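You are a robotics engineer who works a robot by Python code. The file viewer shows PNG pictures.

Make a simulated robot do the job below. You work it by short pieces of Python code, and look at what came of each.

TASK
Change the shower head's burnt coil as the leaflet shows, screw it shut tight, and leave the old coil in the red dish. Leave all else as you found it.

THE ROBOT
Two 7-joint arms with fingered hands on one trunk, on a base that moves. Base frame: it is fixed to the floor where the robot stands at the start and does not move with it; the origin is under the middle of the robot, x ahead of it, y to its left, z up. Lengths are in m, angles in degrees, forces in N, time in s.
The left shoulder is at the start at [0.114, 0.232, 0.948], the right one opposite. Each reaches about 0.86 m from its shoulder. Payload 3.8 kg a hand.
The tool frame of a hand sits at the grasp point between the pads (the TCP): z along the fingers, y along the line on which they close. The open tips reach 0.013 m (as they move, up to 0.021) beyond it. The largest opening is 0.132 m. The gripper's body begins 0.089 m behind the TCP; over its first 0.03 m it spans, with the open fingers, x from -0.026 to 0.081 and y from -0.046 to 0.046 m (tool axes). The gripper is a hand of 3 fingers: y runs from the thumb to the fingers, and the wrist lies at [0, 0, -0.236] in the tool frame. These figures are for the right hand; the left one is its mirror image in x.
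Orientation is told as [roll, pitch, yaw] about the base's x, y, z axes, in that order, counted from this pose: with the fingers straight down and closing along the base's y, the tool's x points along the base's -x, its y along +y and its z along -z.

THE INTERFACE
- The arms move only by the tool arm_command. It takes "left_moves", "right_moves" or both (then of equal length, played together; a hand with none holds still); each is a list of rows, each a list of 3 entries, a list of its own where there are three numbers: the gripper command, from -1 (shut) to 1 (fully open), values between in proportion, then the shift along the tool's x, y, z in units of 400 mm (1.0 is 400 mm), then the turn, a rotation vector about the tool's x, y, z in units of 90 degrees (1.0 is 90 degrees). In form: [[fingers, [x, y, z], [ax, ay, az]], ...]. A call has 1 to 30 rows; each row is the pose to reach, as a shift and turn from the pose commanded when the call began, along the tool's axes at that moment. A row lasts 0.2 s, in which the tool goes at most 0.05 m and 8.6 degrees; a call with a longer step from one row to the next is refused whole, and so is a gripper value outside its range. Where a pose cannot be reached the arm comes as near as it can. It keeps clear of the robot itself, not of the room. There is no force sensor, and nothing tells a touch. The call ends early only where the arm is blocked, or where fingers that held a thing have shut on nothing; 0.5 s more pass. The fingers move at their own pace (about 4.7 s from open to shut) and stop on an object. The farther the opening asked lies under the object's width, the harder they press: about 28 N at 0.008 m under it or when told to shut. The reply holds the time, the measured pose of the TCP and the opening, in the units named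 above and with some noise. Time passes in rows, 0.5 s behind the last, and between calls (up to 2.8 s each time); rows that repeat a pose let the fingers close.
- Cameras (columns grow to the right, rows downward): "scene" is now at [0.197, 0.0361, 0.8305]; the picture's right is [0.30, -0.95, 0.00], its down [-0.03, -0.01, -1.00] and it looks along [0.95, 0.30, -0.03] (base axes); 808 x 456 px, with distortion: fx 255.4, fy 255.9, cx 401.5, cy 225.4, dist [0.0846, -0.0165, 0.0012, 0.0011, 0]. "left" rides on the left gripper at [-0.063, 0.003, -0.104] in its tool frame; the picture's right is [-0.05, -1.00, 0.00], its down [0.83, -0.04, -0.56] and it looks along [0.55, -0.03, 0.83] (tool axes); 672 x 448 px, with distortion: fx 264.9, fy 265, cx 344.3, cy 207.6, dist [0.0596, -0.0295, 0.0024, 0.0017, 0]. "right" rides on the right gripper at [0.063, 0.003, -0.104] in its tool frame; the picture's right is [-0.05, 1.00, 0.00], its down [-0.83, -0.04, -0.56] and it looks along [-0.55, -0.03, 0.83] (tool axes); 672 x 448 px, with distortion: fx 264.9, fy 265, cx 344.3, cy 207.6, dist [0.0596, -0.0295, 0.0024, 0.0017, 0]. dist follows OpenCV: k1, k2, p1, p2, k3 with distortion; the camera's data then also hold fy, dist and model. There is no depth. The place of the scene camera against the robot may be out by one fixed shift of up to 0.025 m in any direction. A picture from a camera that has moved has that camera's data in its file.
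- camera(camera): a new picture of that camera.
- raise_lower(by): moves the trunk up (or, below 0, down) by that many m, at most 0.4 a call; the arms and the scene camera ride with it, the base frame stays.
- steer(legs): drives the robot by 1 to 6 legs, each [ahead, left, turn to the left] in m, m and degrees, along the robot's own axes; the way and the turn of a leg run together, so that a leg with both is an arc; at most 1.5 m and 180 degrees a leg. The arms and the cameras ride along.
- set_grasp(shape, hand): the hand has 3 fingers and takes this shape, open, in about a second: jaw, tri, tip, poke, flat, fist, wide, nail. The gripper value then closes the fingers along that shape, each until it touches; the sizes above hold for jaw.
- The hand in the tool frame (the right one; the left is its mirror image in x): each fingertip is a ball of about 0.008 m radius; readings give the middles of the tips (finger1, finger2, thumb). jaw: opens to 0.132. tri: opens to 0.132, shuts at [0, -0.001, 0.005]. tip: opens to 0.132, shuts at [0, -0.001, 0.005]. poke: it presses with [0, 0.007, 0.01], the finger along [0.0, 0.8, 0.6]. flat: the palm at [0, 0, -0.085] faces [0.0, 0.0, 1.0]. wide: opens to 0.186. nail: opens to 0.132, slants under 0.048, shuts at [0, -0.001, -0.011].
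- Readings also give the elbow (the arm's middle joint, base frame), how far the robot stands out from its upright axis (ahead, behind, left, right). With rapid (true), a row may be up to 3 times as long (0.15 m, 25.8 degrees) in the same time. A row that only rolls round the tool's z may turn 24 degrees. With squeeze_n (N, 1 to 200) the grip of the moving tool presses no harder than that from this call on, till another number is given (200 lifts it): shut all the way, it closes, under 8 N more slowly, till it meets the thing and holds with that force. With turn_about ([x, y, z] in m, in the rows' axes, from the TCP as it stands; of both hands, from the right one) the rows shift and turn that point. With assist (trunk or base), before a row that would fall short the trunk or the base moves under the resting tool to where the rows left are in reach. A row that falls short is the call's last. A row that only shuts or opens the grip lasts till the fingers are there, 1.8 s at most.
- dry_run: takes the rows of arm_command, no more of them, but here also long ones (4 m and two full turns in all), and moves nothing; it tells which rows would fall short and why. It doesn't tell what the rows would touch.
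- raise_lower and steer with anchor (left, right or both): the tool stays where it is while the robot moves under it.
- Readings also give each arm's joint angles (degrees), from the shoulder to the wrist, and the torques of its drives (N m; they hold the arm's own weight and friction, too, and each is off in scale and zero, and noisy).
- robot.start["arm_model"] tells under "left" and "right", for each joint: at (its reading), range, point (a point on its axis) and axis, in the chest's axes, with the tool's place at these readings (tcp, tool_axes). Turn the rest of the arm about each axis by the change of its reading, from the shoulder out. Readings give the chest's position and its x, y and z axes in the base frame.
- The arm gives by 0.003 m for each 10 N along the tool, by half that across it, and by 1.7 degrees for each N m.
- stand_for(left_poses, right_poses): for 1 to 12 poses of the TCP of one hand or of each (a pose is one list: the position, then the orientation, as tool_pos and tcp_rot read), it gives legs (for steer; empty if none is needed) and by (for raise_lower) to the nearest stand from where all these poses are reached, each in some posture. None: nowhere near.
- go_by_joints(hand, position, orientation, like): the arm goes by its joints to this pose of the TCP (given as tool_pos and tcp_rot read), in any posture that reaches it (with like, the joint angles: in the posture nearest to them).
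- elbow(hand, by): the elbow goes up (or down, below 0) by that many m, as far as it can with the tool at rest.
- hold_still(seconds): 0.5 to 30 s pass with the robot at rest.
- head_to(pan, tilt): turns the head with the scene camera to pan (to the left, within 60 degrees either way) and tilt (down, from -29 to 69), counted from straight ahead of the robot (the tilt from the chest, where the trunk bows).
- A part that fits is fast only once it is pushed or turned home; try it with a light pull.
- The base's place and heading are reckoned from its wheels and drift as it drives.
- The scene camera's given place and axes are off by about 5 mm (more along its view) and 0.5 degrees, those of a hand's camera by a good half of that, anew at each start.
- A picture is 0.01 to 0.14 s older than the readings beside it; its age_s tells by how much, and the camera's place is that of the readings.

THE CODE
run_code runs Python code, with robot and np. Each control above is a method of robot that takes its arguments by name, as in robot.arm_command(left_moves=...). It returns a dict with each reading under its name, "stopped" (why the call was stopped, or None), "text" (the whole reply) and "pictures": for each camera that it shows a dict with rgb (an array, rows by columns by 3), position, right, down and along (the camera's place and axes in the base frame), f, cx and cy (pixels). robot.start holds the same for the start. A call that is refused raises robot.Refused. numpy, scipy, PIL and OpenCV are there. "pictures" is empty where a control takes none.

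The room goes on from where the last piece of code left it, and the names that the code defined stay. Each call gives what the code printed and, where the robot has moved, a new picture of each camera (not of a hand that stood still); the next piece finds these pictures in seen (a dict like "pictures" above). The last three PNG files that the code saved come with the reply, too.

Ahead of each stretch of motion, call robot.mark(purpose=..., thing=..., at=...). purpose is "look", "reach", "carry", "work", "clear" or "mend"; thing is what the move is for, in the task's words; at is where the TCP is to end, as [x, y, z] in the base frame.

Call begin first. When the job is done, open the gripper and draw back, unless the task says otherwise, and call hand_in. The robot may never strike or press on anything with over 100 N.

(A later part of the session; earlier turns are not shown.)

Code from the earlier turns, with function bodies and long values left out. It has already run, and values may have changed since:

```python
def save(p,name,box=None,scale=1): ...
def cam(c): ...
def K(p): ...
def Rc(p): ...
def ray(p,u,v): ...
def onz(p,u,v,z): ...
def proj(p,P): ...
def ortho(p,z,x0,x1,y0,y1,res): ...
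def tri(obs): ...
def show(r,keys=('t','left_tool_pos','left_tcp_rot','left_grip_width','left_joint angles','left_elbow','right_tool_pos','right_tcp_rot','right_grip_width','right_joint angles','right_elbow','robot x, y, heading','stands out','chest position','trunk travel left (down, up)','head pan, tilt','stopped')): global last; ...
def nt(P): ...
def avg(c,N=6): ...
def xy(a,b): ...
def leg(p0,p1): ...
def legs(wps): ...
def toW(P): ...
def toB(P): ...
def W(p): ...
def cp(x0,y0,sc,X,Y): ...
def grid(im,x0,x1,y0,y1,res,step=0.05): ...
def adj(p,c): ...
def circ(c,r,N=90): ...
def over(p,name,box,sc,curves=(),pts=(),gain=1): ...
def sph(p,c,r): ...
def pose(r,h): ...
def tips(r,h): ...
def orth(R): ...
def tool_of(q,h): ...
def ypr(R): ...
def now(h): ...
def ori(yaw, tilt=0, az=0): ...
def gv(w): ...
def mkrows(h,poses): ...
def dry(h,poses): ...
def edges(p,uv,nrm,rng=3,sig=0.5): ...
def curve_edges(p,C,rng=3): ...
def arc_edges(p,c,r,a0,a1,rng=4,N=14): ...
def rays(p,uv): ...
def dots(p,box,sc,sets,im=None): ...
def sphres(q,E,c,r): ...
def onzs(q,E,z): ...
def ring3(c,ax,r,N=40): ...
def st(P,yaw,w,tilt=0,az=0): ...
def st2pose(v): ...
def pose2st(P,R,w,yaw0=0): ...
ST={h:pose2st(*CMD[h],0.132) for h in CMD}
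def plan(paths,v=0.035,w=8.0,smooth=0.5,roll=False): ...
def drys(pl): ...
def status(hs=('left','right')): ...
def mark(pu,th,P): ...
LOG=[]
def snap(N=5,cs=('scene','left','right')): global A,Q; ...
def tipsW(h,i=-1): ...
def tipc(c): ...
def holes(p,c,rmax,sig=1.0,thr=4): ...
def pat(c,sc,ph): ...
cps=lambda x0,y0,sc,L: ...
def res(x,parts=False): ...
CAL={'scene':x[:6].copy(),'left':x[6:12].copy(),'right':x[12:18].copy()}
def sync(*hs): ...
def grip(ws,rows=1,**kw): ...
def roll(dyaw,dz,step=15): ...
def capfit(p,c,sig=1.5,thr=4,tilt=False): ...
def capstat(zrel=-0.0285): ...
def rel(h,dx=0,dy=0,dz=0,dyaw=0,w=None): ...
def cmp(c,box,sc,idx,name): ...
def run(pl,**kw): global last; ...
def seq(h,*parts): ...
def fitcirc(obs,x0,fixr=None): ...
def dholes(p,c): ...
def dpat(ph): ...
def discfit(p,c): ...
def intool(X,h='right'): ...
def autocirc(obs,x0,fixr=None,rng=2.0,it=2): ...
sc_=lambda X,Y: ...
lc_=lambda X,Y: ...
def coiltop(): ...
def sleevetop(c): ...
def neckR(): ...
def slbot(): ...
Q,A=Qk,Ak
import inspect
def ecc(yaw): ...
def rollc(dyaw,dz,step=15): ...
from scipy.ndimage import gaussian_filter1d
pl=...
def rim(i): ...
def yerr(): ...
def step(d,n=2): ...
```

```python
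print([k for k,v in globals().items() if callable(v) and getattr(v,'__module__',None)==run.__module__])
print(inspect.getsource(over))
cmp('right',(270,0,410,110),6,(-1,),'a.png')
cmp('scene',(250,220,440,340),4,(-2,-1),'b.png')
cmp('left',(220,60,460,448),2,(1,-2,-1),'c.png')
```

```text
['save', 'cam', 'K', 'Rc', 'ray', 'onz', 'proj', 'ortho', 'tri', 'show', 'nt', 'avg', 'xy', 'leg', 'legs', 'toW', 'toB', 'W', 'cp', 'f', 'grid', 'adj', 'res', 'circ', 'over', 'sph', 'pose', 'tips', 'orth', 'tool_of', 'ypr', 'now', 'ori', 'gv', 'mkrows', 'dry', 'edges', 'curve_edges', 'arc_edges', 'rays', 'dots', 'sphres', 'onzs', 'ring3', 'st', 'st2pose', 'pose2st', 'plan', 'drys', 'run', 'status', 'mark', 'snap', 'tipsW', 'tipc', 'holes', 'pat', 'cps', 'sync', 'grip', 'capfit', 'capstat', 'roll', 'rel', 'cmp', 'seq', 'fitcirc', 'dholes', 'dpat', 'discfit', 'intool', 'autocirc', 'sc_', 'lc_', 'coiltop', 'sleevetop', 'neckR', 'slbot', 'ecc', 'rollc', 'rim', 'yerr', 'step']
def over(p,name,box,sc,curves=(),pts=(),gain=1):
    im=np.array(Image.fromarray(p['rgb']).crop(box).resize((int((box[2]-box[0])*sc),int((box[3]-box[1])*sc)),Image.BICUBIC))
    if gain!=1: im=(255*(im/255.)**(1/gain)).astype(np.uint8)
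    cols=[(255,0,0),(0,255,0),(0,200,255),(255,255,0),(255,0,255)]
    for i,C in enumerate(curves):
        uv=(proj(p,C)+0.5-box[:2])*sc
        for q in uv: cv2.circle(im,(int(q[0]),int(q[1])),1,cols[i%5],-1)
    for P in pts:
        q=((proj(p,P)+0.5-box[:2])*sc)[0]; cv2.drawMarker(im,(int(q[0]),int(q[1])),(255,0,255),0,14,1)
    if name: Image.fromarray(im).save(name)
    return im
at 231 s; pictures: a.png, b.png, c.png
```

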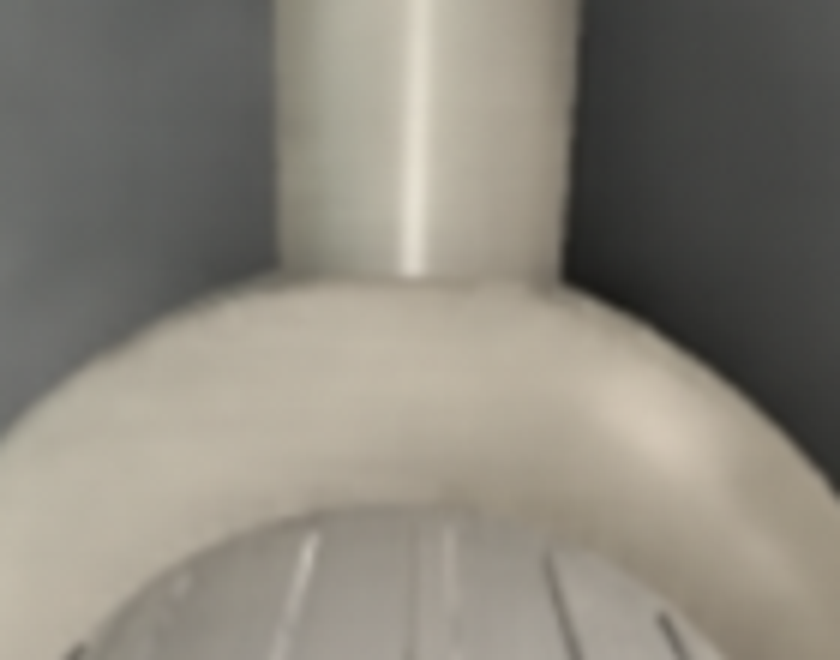

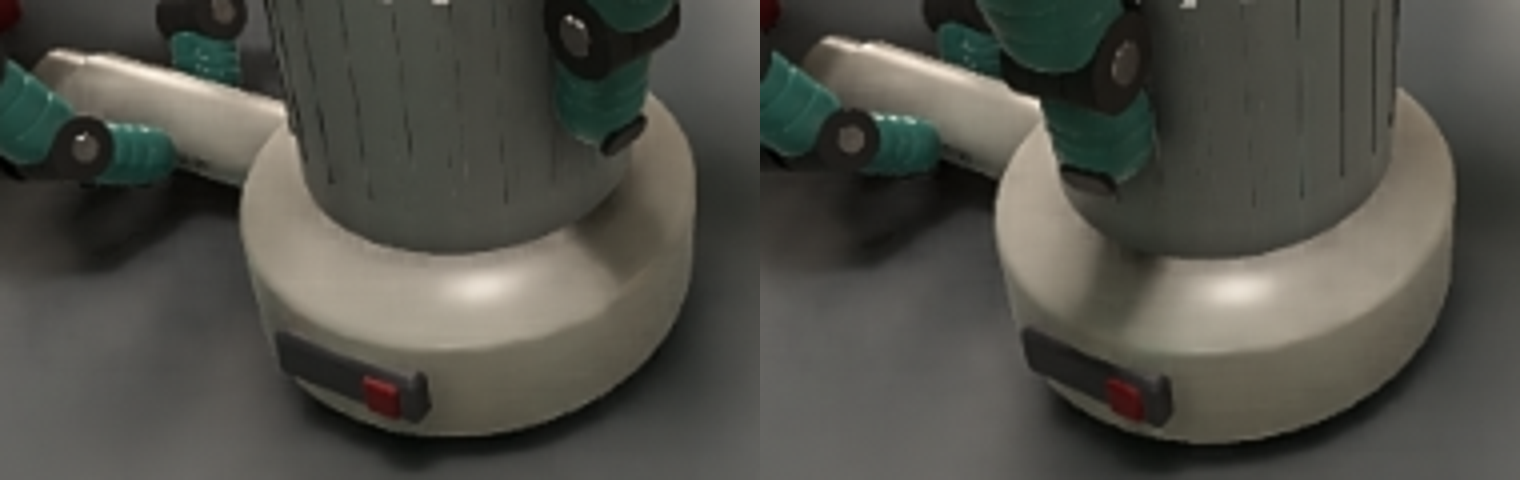

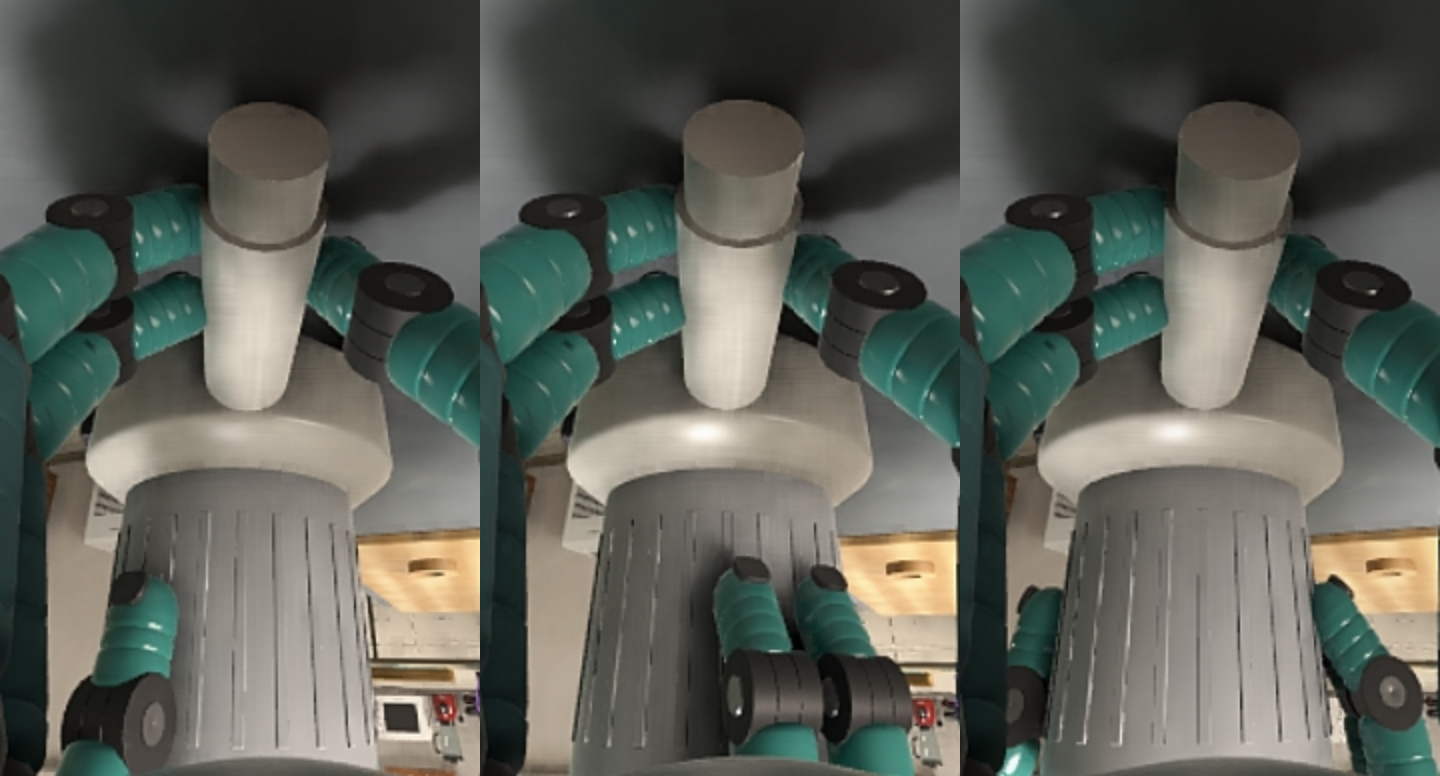

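```python
def pipeaz(i=-1):
    p=adj(LOG[i][0]['right'],CAL['right']); g=p['rgb'].astype(float)
    P,R=tool_of(LOG[i][0]['right'],'right'); a=capfit(p,P+R@[0,-0.0015,-0.0303],tilt=True)
    out=[]
    for r in (4,14,24,34):
        pr=gaussian_filter1d(g[r-2:r+3,230:450].mean((0,2)),1); d=np.gradient(pr)
        def pk(d):
            k=np.argmax(d); return 230+k+0.5*(d[k-1]-d[k+1])/(d[k-1]-2*d[k]+d[k+1])
        u=(pk(d)+pk(-d))/2; X=np.ravel(onz(p,u,r,0.858)) if len(inspect.signature(onz).parameters)==4 else np.ravel(onz(p,[u,r],0.858))
        out.append(np.degrees(np.arctan2(X[1]-a[0][1],X[0]-a[0][0])))
    print('pipe az',np.round(out,2),'cap phase',a[1],'rel',round((a[1]-np.mean(out))%60,2))
pipeaz()
step(-5)
snap(); capstat(-0.030); pipeaz(); rim(-1)
```

```text
pipe az [64.31 64.25 64.35 64.36] cap phase 31.8 rel 27.48
yaw -117.0 err 1.9 tq [18.24, 7.5, 4.72, -1.79, -1.91, -0.73, 0.8] L [16.62, 5.47, 5.16, -0.09, 0.89, 1.38, 0.11] [-4.4375, -0.9184, 0.8663] [-0.8, 19.9, 177.1] 0.0208
cap by right (array([0.4168, 0.03  , 0.9552]), 29.4, array([0.89, 0.65]), 60, 0.05) in tool [-0.0013 -0.0025 -0.0307]
cap by scene (array([0.4192, 0.0302, 0.9562]), 29.3, array([0., 0.]), 62, 0.28)
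pipe az [62.8  62.86 63.01 63.  ] cap phase 29.4 rel 26.48
[173 169 167 164 137 111 101 106 105 108 110 111 114 116 116 118 120 122 123 123 123 124 126 127]
at 232 s; pictures: scene, right
```

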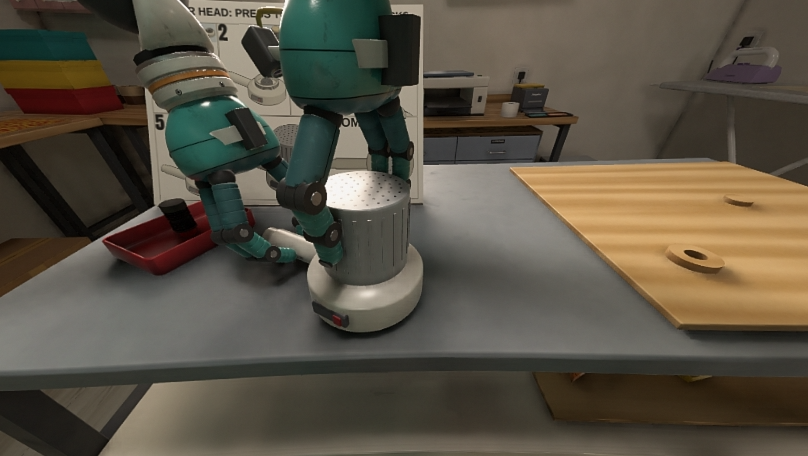

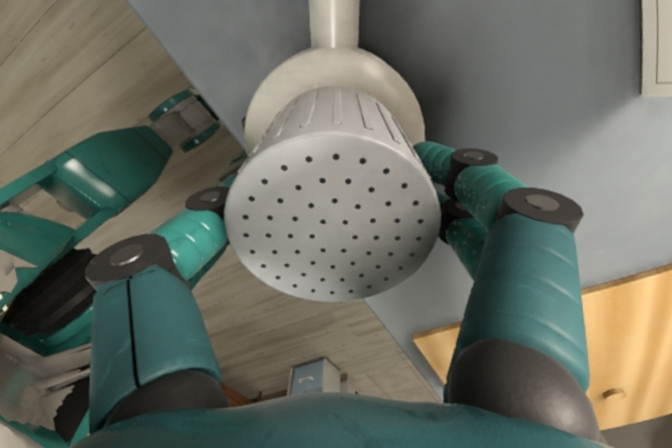

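```python
cmp('right',(250,0,430,180),4,(-2,-1),'a.png')
cmp('scene',(290,220,440,340),5,(-2,-1),'b.png')
cmp('left',(260,220,420,380),3,(1,-2,-1),'c.png')
for i in (1,-3,-2,-1):
    p=adj(LOG[i][0]['scene'],CAL['scene']); g=p['rgb'].astype(float)[295:335,305:375]
    m=np.clip(g[...,0]-g[...,1]-20,0,None); yy,xx=np.mgrid[295:335,305:375]; print(i,(m*xx).sum()/m.sum(),(m*yy).sum()/m.sum())
```

```text
1 344.1183765501691 319.75930101465616
-3 344.8655052264808 317.94146341463414
-2 340.89020537124804 318.9739336492891
-1 336.75816485225505 319.68740279937794
at 232 s; pictures: a.png, b.png, c.png
```

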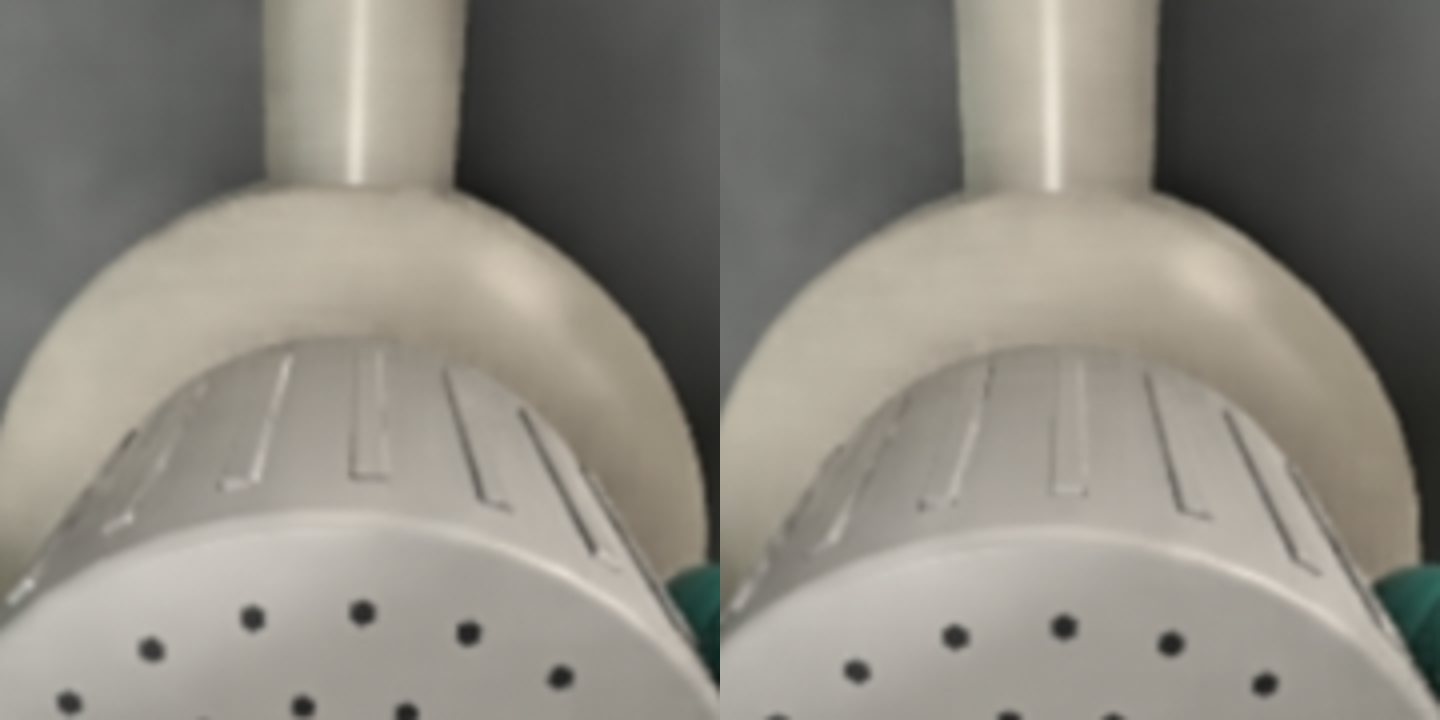

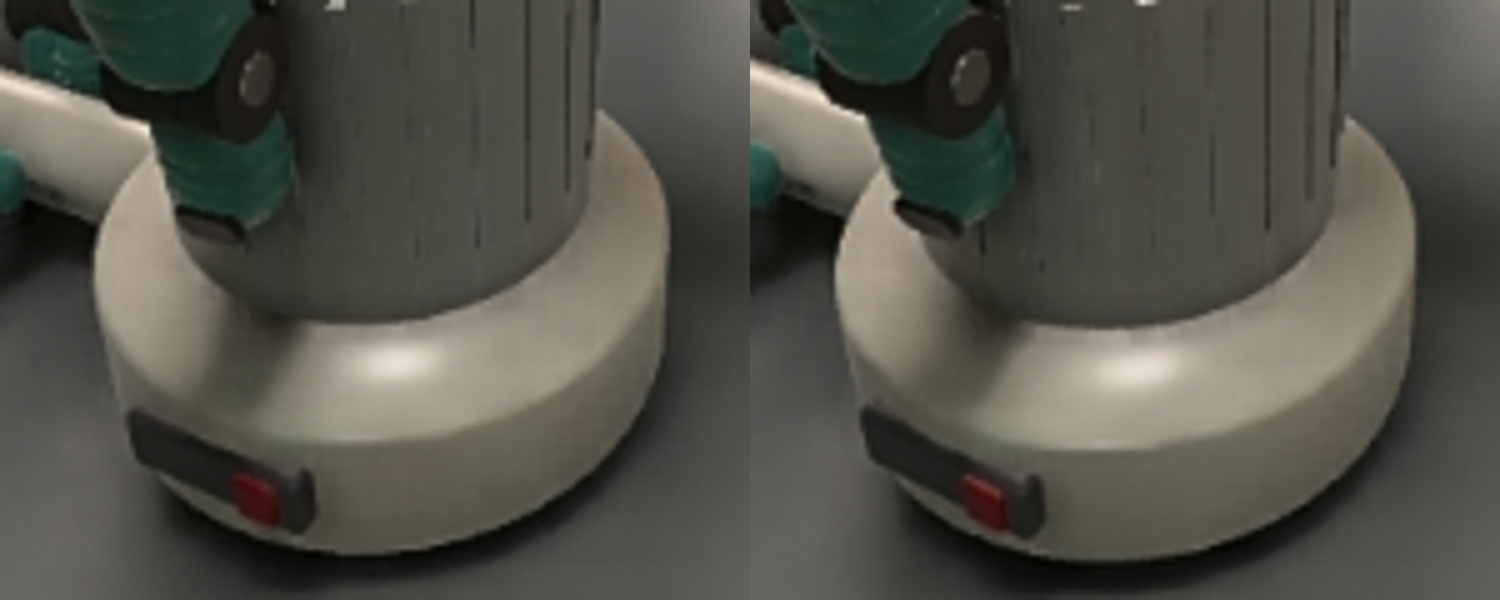

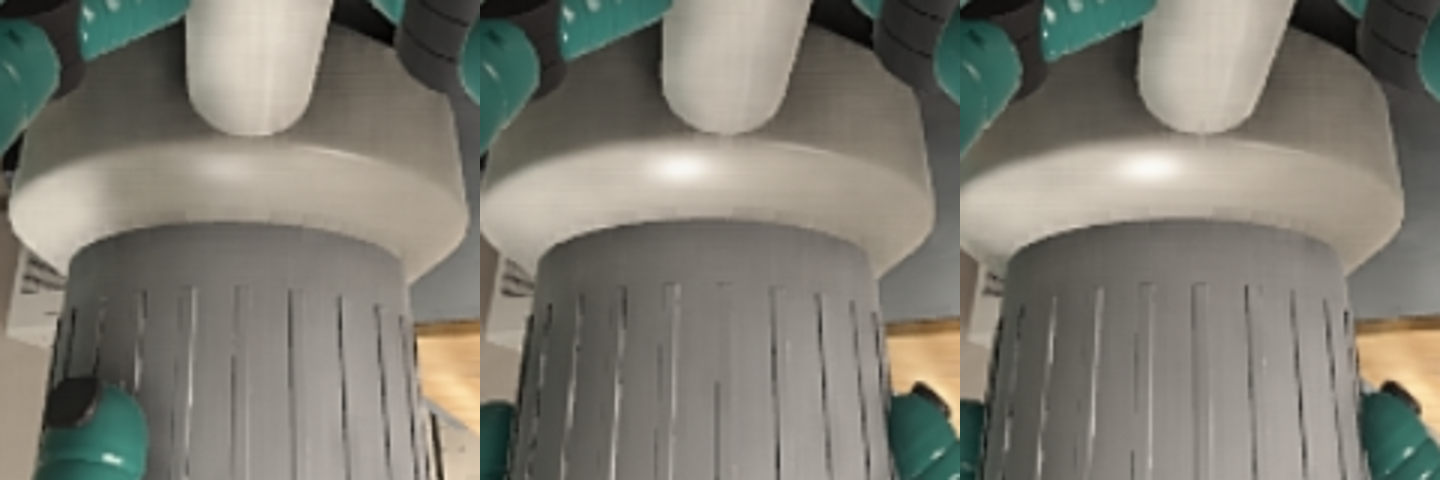

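```python
def edgecurve(g,cols,r0,r1,sign):
    out=[]
    for c in cols:
        pr=g[r0:r1,c-1:c+2].mean(1); d=sign*np.gradient(gaussian_filter1d(pr,0.8)); k=1+np.argmax(d[1:-1])
        out.append(r0+k+0.5*(d[k-1]-d[k+1])/(d[k-1]-2*d[k]+d[k+1]))
    co=np.polyfit(np.array(cols)-340,out,2); x=-co[1]/2/co[0]; return 340+x,np.polyval(co,x),np.std(np.polyval(co,np.array(cols)-340)-out)
for i in (1,2,3,-4,-3,-2,-1):
    g=LOG[i][0]['left']['rgb'].astype(float).mean(2)
    a=edgecurve(g,range(334,352),257,269,-1); c0=int(round(a[0])); a=edgecurve(g,range(c0-13,c0+14),256,269,-1)
    b=edgecurve(g,range(310,368),288,302,-1)
    t=edgecurve(g,range(305,370),428,447,-1)
    print(i,'pipe',np.round(a,2),'rim',np.round(b,2),'top',np.round(t,2),'rim-pipe',round(b[1]-a[1],2),'top-pipe',round(t[1]-a[1],2))
```

```text
1 pipe [343.49 264.76   0.11] rim [334.97 293.08   0.08] top [354.81 438.12   0.1 ] rim-pipe 28.32 top-pipe 173.36
2 pipe [343.63 264.7    0.11] rim [336.75 294.23   0.1 ] top [354.8  438.19   0.11] rim-pipe 29.54 top-pipe 173.49
3 pipe [343.57 264.9    0.11] rim [337.19 295.19   0.06] top [627.55 428.72   1.  ] rim-pipe 30.29 top-pipe 163.82
-4 pipe [343.07 264.08   0.1 ] rim [336.29 294.15   0.09] top [366.26 438.21   0.81] rim-pipe 30.07 top-pipe 174.13
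-3 pipe [342.96 264.01   0.1 ] rim [288.55 294.98   0.94] top [499.17 431.67   2.73] rim-pipe 30.97 top-pipe 167.66
-2 pipe [341.6  263.81   0.17] rim [335.45 292.07   0.12] top [355.26 438.17   0.06] rim-pipe 28.26 top-pipe 174.36
-1 pipe [340.31 263.73   0.09] rim [334.22 292.02   0.12] top [355.33 438.13   0.08] rim-pipe 28.28 top-pipe 174.4
at 232 s; pictures: none, as the robot has not moved
```

```python
Rup=rel('right',dz=0.075,w=0.1); Rend=rel('right',dx=-0.02,dy=-0.10,dz=0.14,w=0.1)
mark('clear','shower head cap',Rend)
grip({'right':0.1}); print(last['right_grip_width'])
assert last['right_grip_width']>0.088
pr=plan({'right':[Rup,Rend]},v=0.03)['right']; print(len(pr)); print(pr)
plb={'right':pr,'left':np.array([rel('left',w=0.05)]*len(pr))}
print(drys(plb))
```

```text
0.1004
9
[[   0.4218    0.0285    0.9302 -117.        0.        0.        0.1   ]
 [   0.4218    0.0285    0.9521 -117.        0.        0.        0.1   ]
 [   0.4217    0.0279    0.98   -117.        0.        0.        0.1   ]
 [   0.4199    0.0191    1.0035 -117.        0.        0.        0.1   ]
 [   0.4156   -0.0023    1.02   -117.        0.        0.        0.1   ]
 [   0.4109   -0.0258    1.0353 -117.        0.        0.        0.1   ]
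 [   0.4063   -0.0491    1.0504 -117.        0.        0.        0.1   ]
 [   0.4027   -0.0672    1.0622 -117.        0.        0.        0.1   ]
 [   0.4018   -0.0715    1.065  -117.        0.        0.        0.1   ]]
every row is in reach
left fingertips at the last pose, as now bent (base frame): [[-4.449, -0.936, 0.857], [-4.426, -0.939, 0.865], [-4.436, -0.902, 0.861]]
right fingertips at the last pose, as now bent (base frame): [[-4.241, -0.845, 1.059], [-4.217, -0.848, 1.058], [-4.239, -0.963, 1.06]]
at 233 s; pictures: scene, right
```

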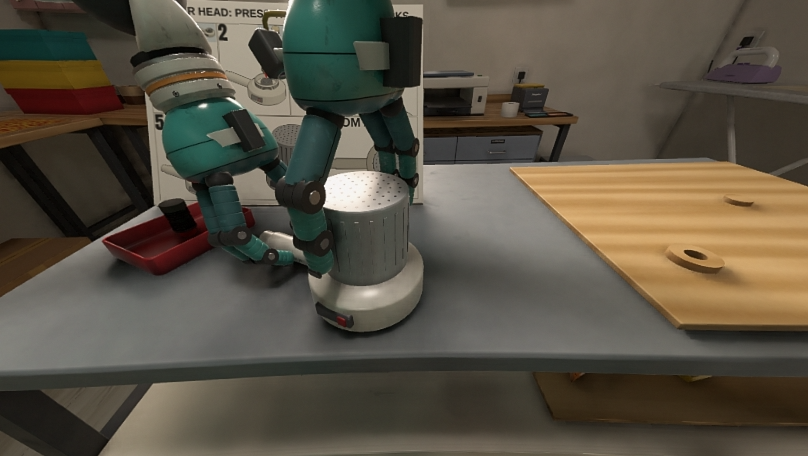

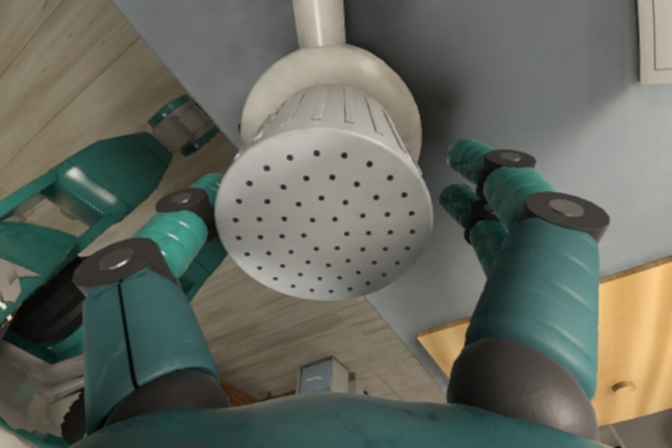

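```python
snap(); pipeaz()
mark('clear','shower head',Rend)
run(plb); status()
Lup=rel('left',dx=0.004,dy=0.012,dz=0.07); Lend=rel('left',dx=-0.03,dy=0.06,dz=0.19)
pll=plan({'left':[Lup,Lend]},v=0.03); print(drys(pll))
```

```text
pipe az [64.32 64.31 64.42 64.38] cap phase 32.3 rel 27.94
left cmd [  0.4621   0.125    0.8655  65.8     -8.1985 -18.2424   0.05  ] 
   err mm [-1.1 -0.6 -0.1] deg [0.28 0.3  0.1 ] w 0.0497 q [84.7, 53.3, -88.6, 88.8, -69.7, 61.8, 20.6] 
   tq [18.33, 4.57, 6.8, -1.68, 0.23, -0.12, -0.11] tips [[-0.0121, 0.0332, 0.0053], [0.012, 0.0336, 0.0056], [-0.0005, -0.034, 0.0038]]
right cmd [   0.4018   -0.0715    1.065  -117.        0.        0.        0.1   ] 
   err mm [-1.8 -0.4 -2. ] deg [0.05 0.15 0.04] w 0.1005 q [94.5, 46.2, -60.5, 105.3, 99.0, -101.2, 107.4] 
   tq [18.3, 4.04, 5.17, -0.71, 0.03, -0.08, 0.04] tips [[0.0121, 0.0579, 0.0049], [-0.0121, 0.0585, 0.0061], [0.0006, -0.0592, 0.0044]]
t 235.2 chest [-0.0176 -0.002   1.1827] base [-4.1518, -1.3048, 111.8]
every row is in reach
left fingertips at the last pose, as now bent (base frame): [[-4.493, -1.005, 1.046], [-4.471, -1.006, 1.054], [-4.479, -0.938, 1.051]]
at 235 s; pictures: scene, right, left
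```

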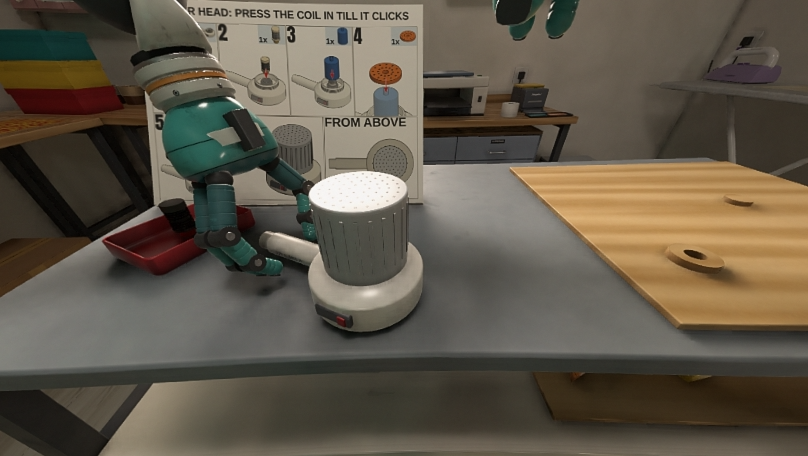

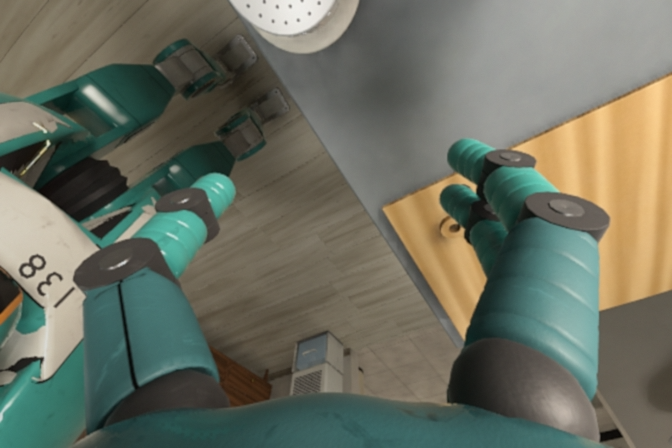

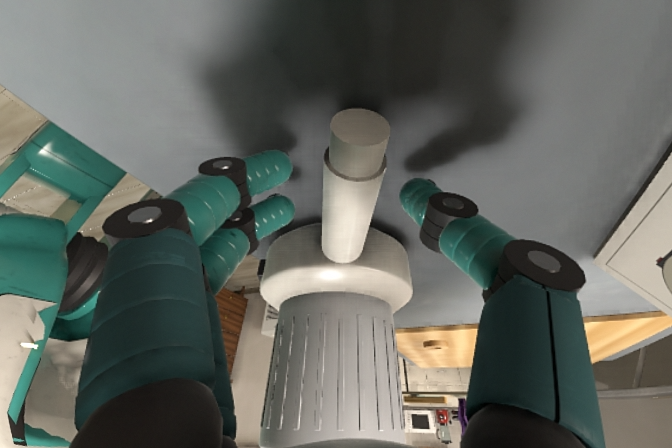

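```python
mark('clear','shower head',Lend)
run(pll); status(); snap()
save(over(Q['scene'],None,(80,0,480,350),3),'a.png')
```

```text
left cmd [  0.4321   0.185    1.0555  65.8     -8.1985 -18.2424   0.05  ] 
   err mm [-1.6 -0.9  0.6] deg [0.18 0.31 0.07] w 0.0498 q [98.5, 71.8, -80.9, 99.4, -57.4, 79.8, 21.8] 
   tq [16.38, 3.37, 7.6, -2.85, 0.36, -0.14, -0.17] tips [[-0.0121, 0.0332, 0.0053], [0.012, 0.0336, 0.0056], [-0.0005, -0.034, 0.0038]]
right cmd [   0.4018   -0.0715    1.065  -117.        0.        0.        0.1   ] 
   err mm [ 0.2  0.4 -1. ] deg [-0.01  0.1  -0.03] w 0.1005 q [94.4, 46.0, -60.5, 105.1, 99.0, -101.2, 107.4] 
   tq [19.02, 4.89, 5.3, 0.02, -0.08, -0.01, 0.07] tips [[0.0121, 0.0579, 0.0049], [-0.0121, 0.0585, 0.0061], [0.0006, -0.0592, 0.0044]]
t 237.4 chest [-0.0176 -0.002   1.1829] base [-4.1517, -1.3048, 111.8]
at 237 s; pictures: scene, left, a.png
```

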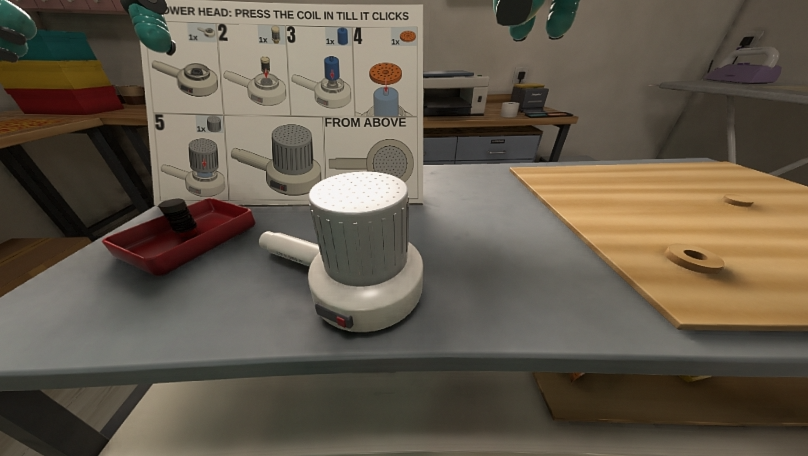

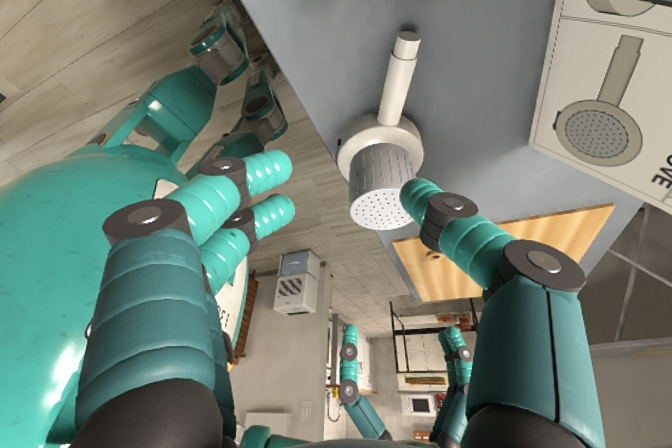

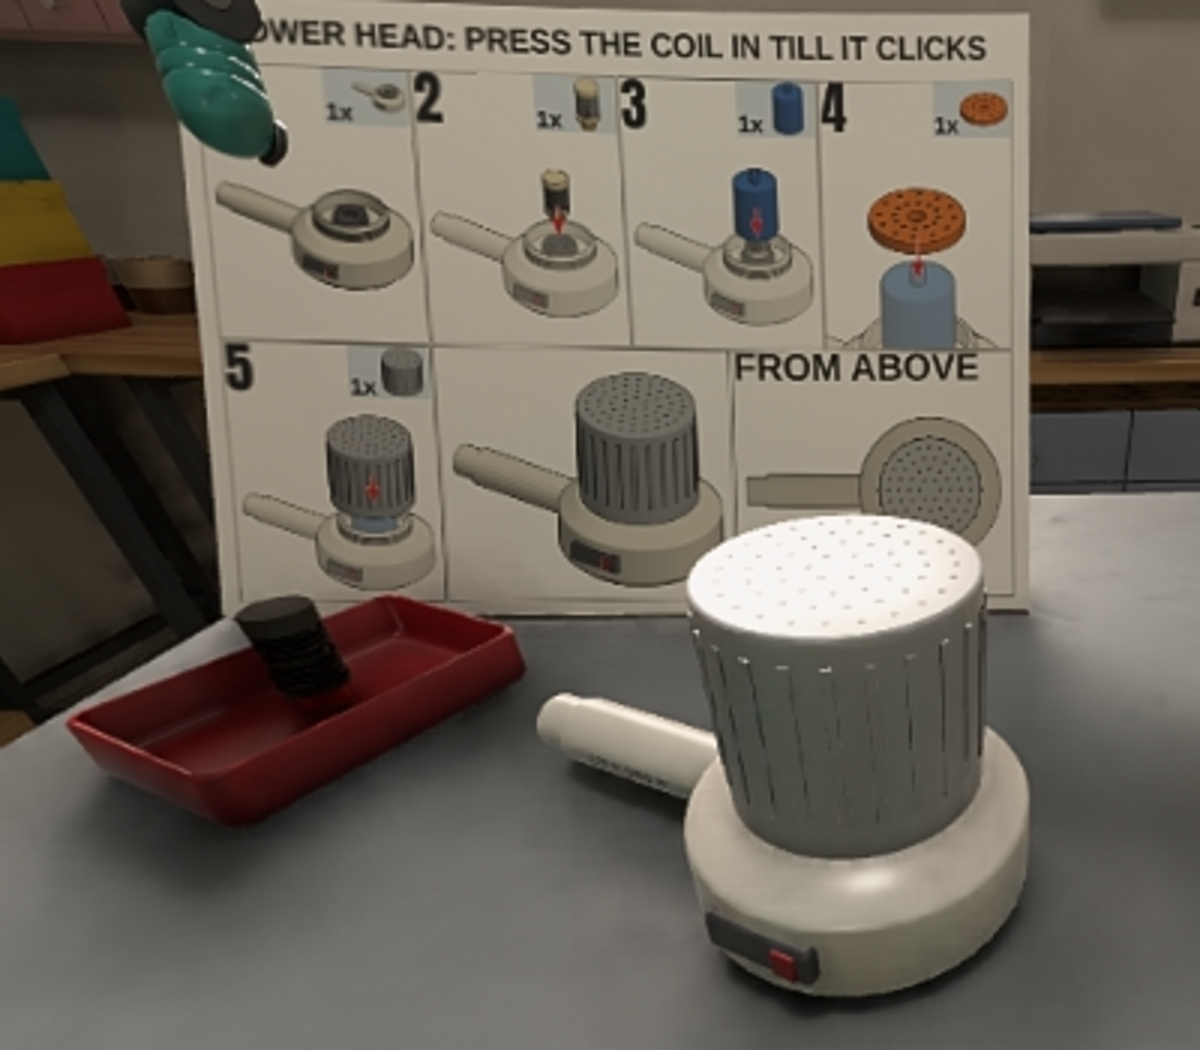

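Request:
hand_in()

```text
Handed in.
```

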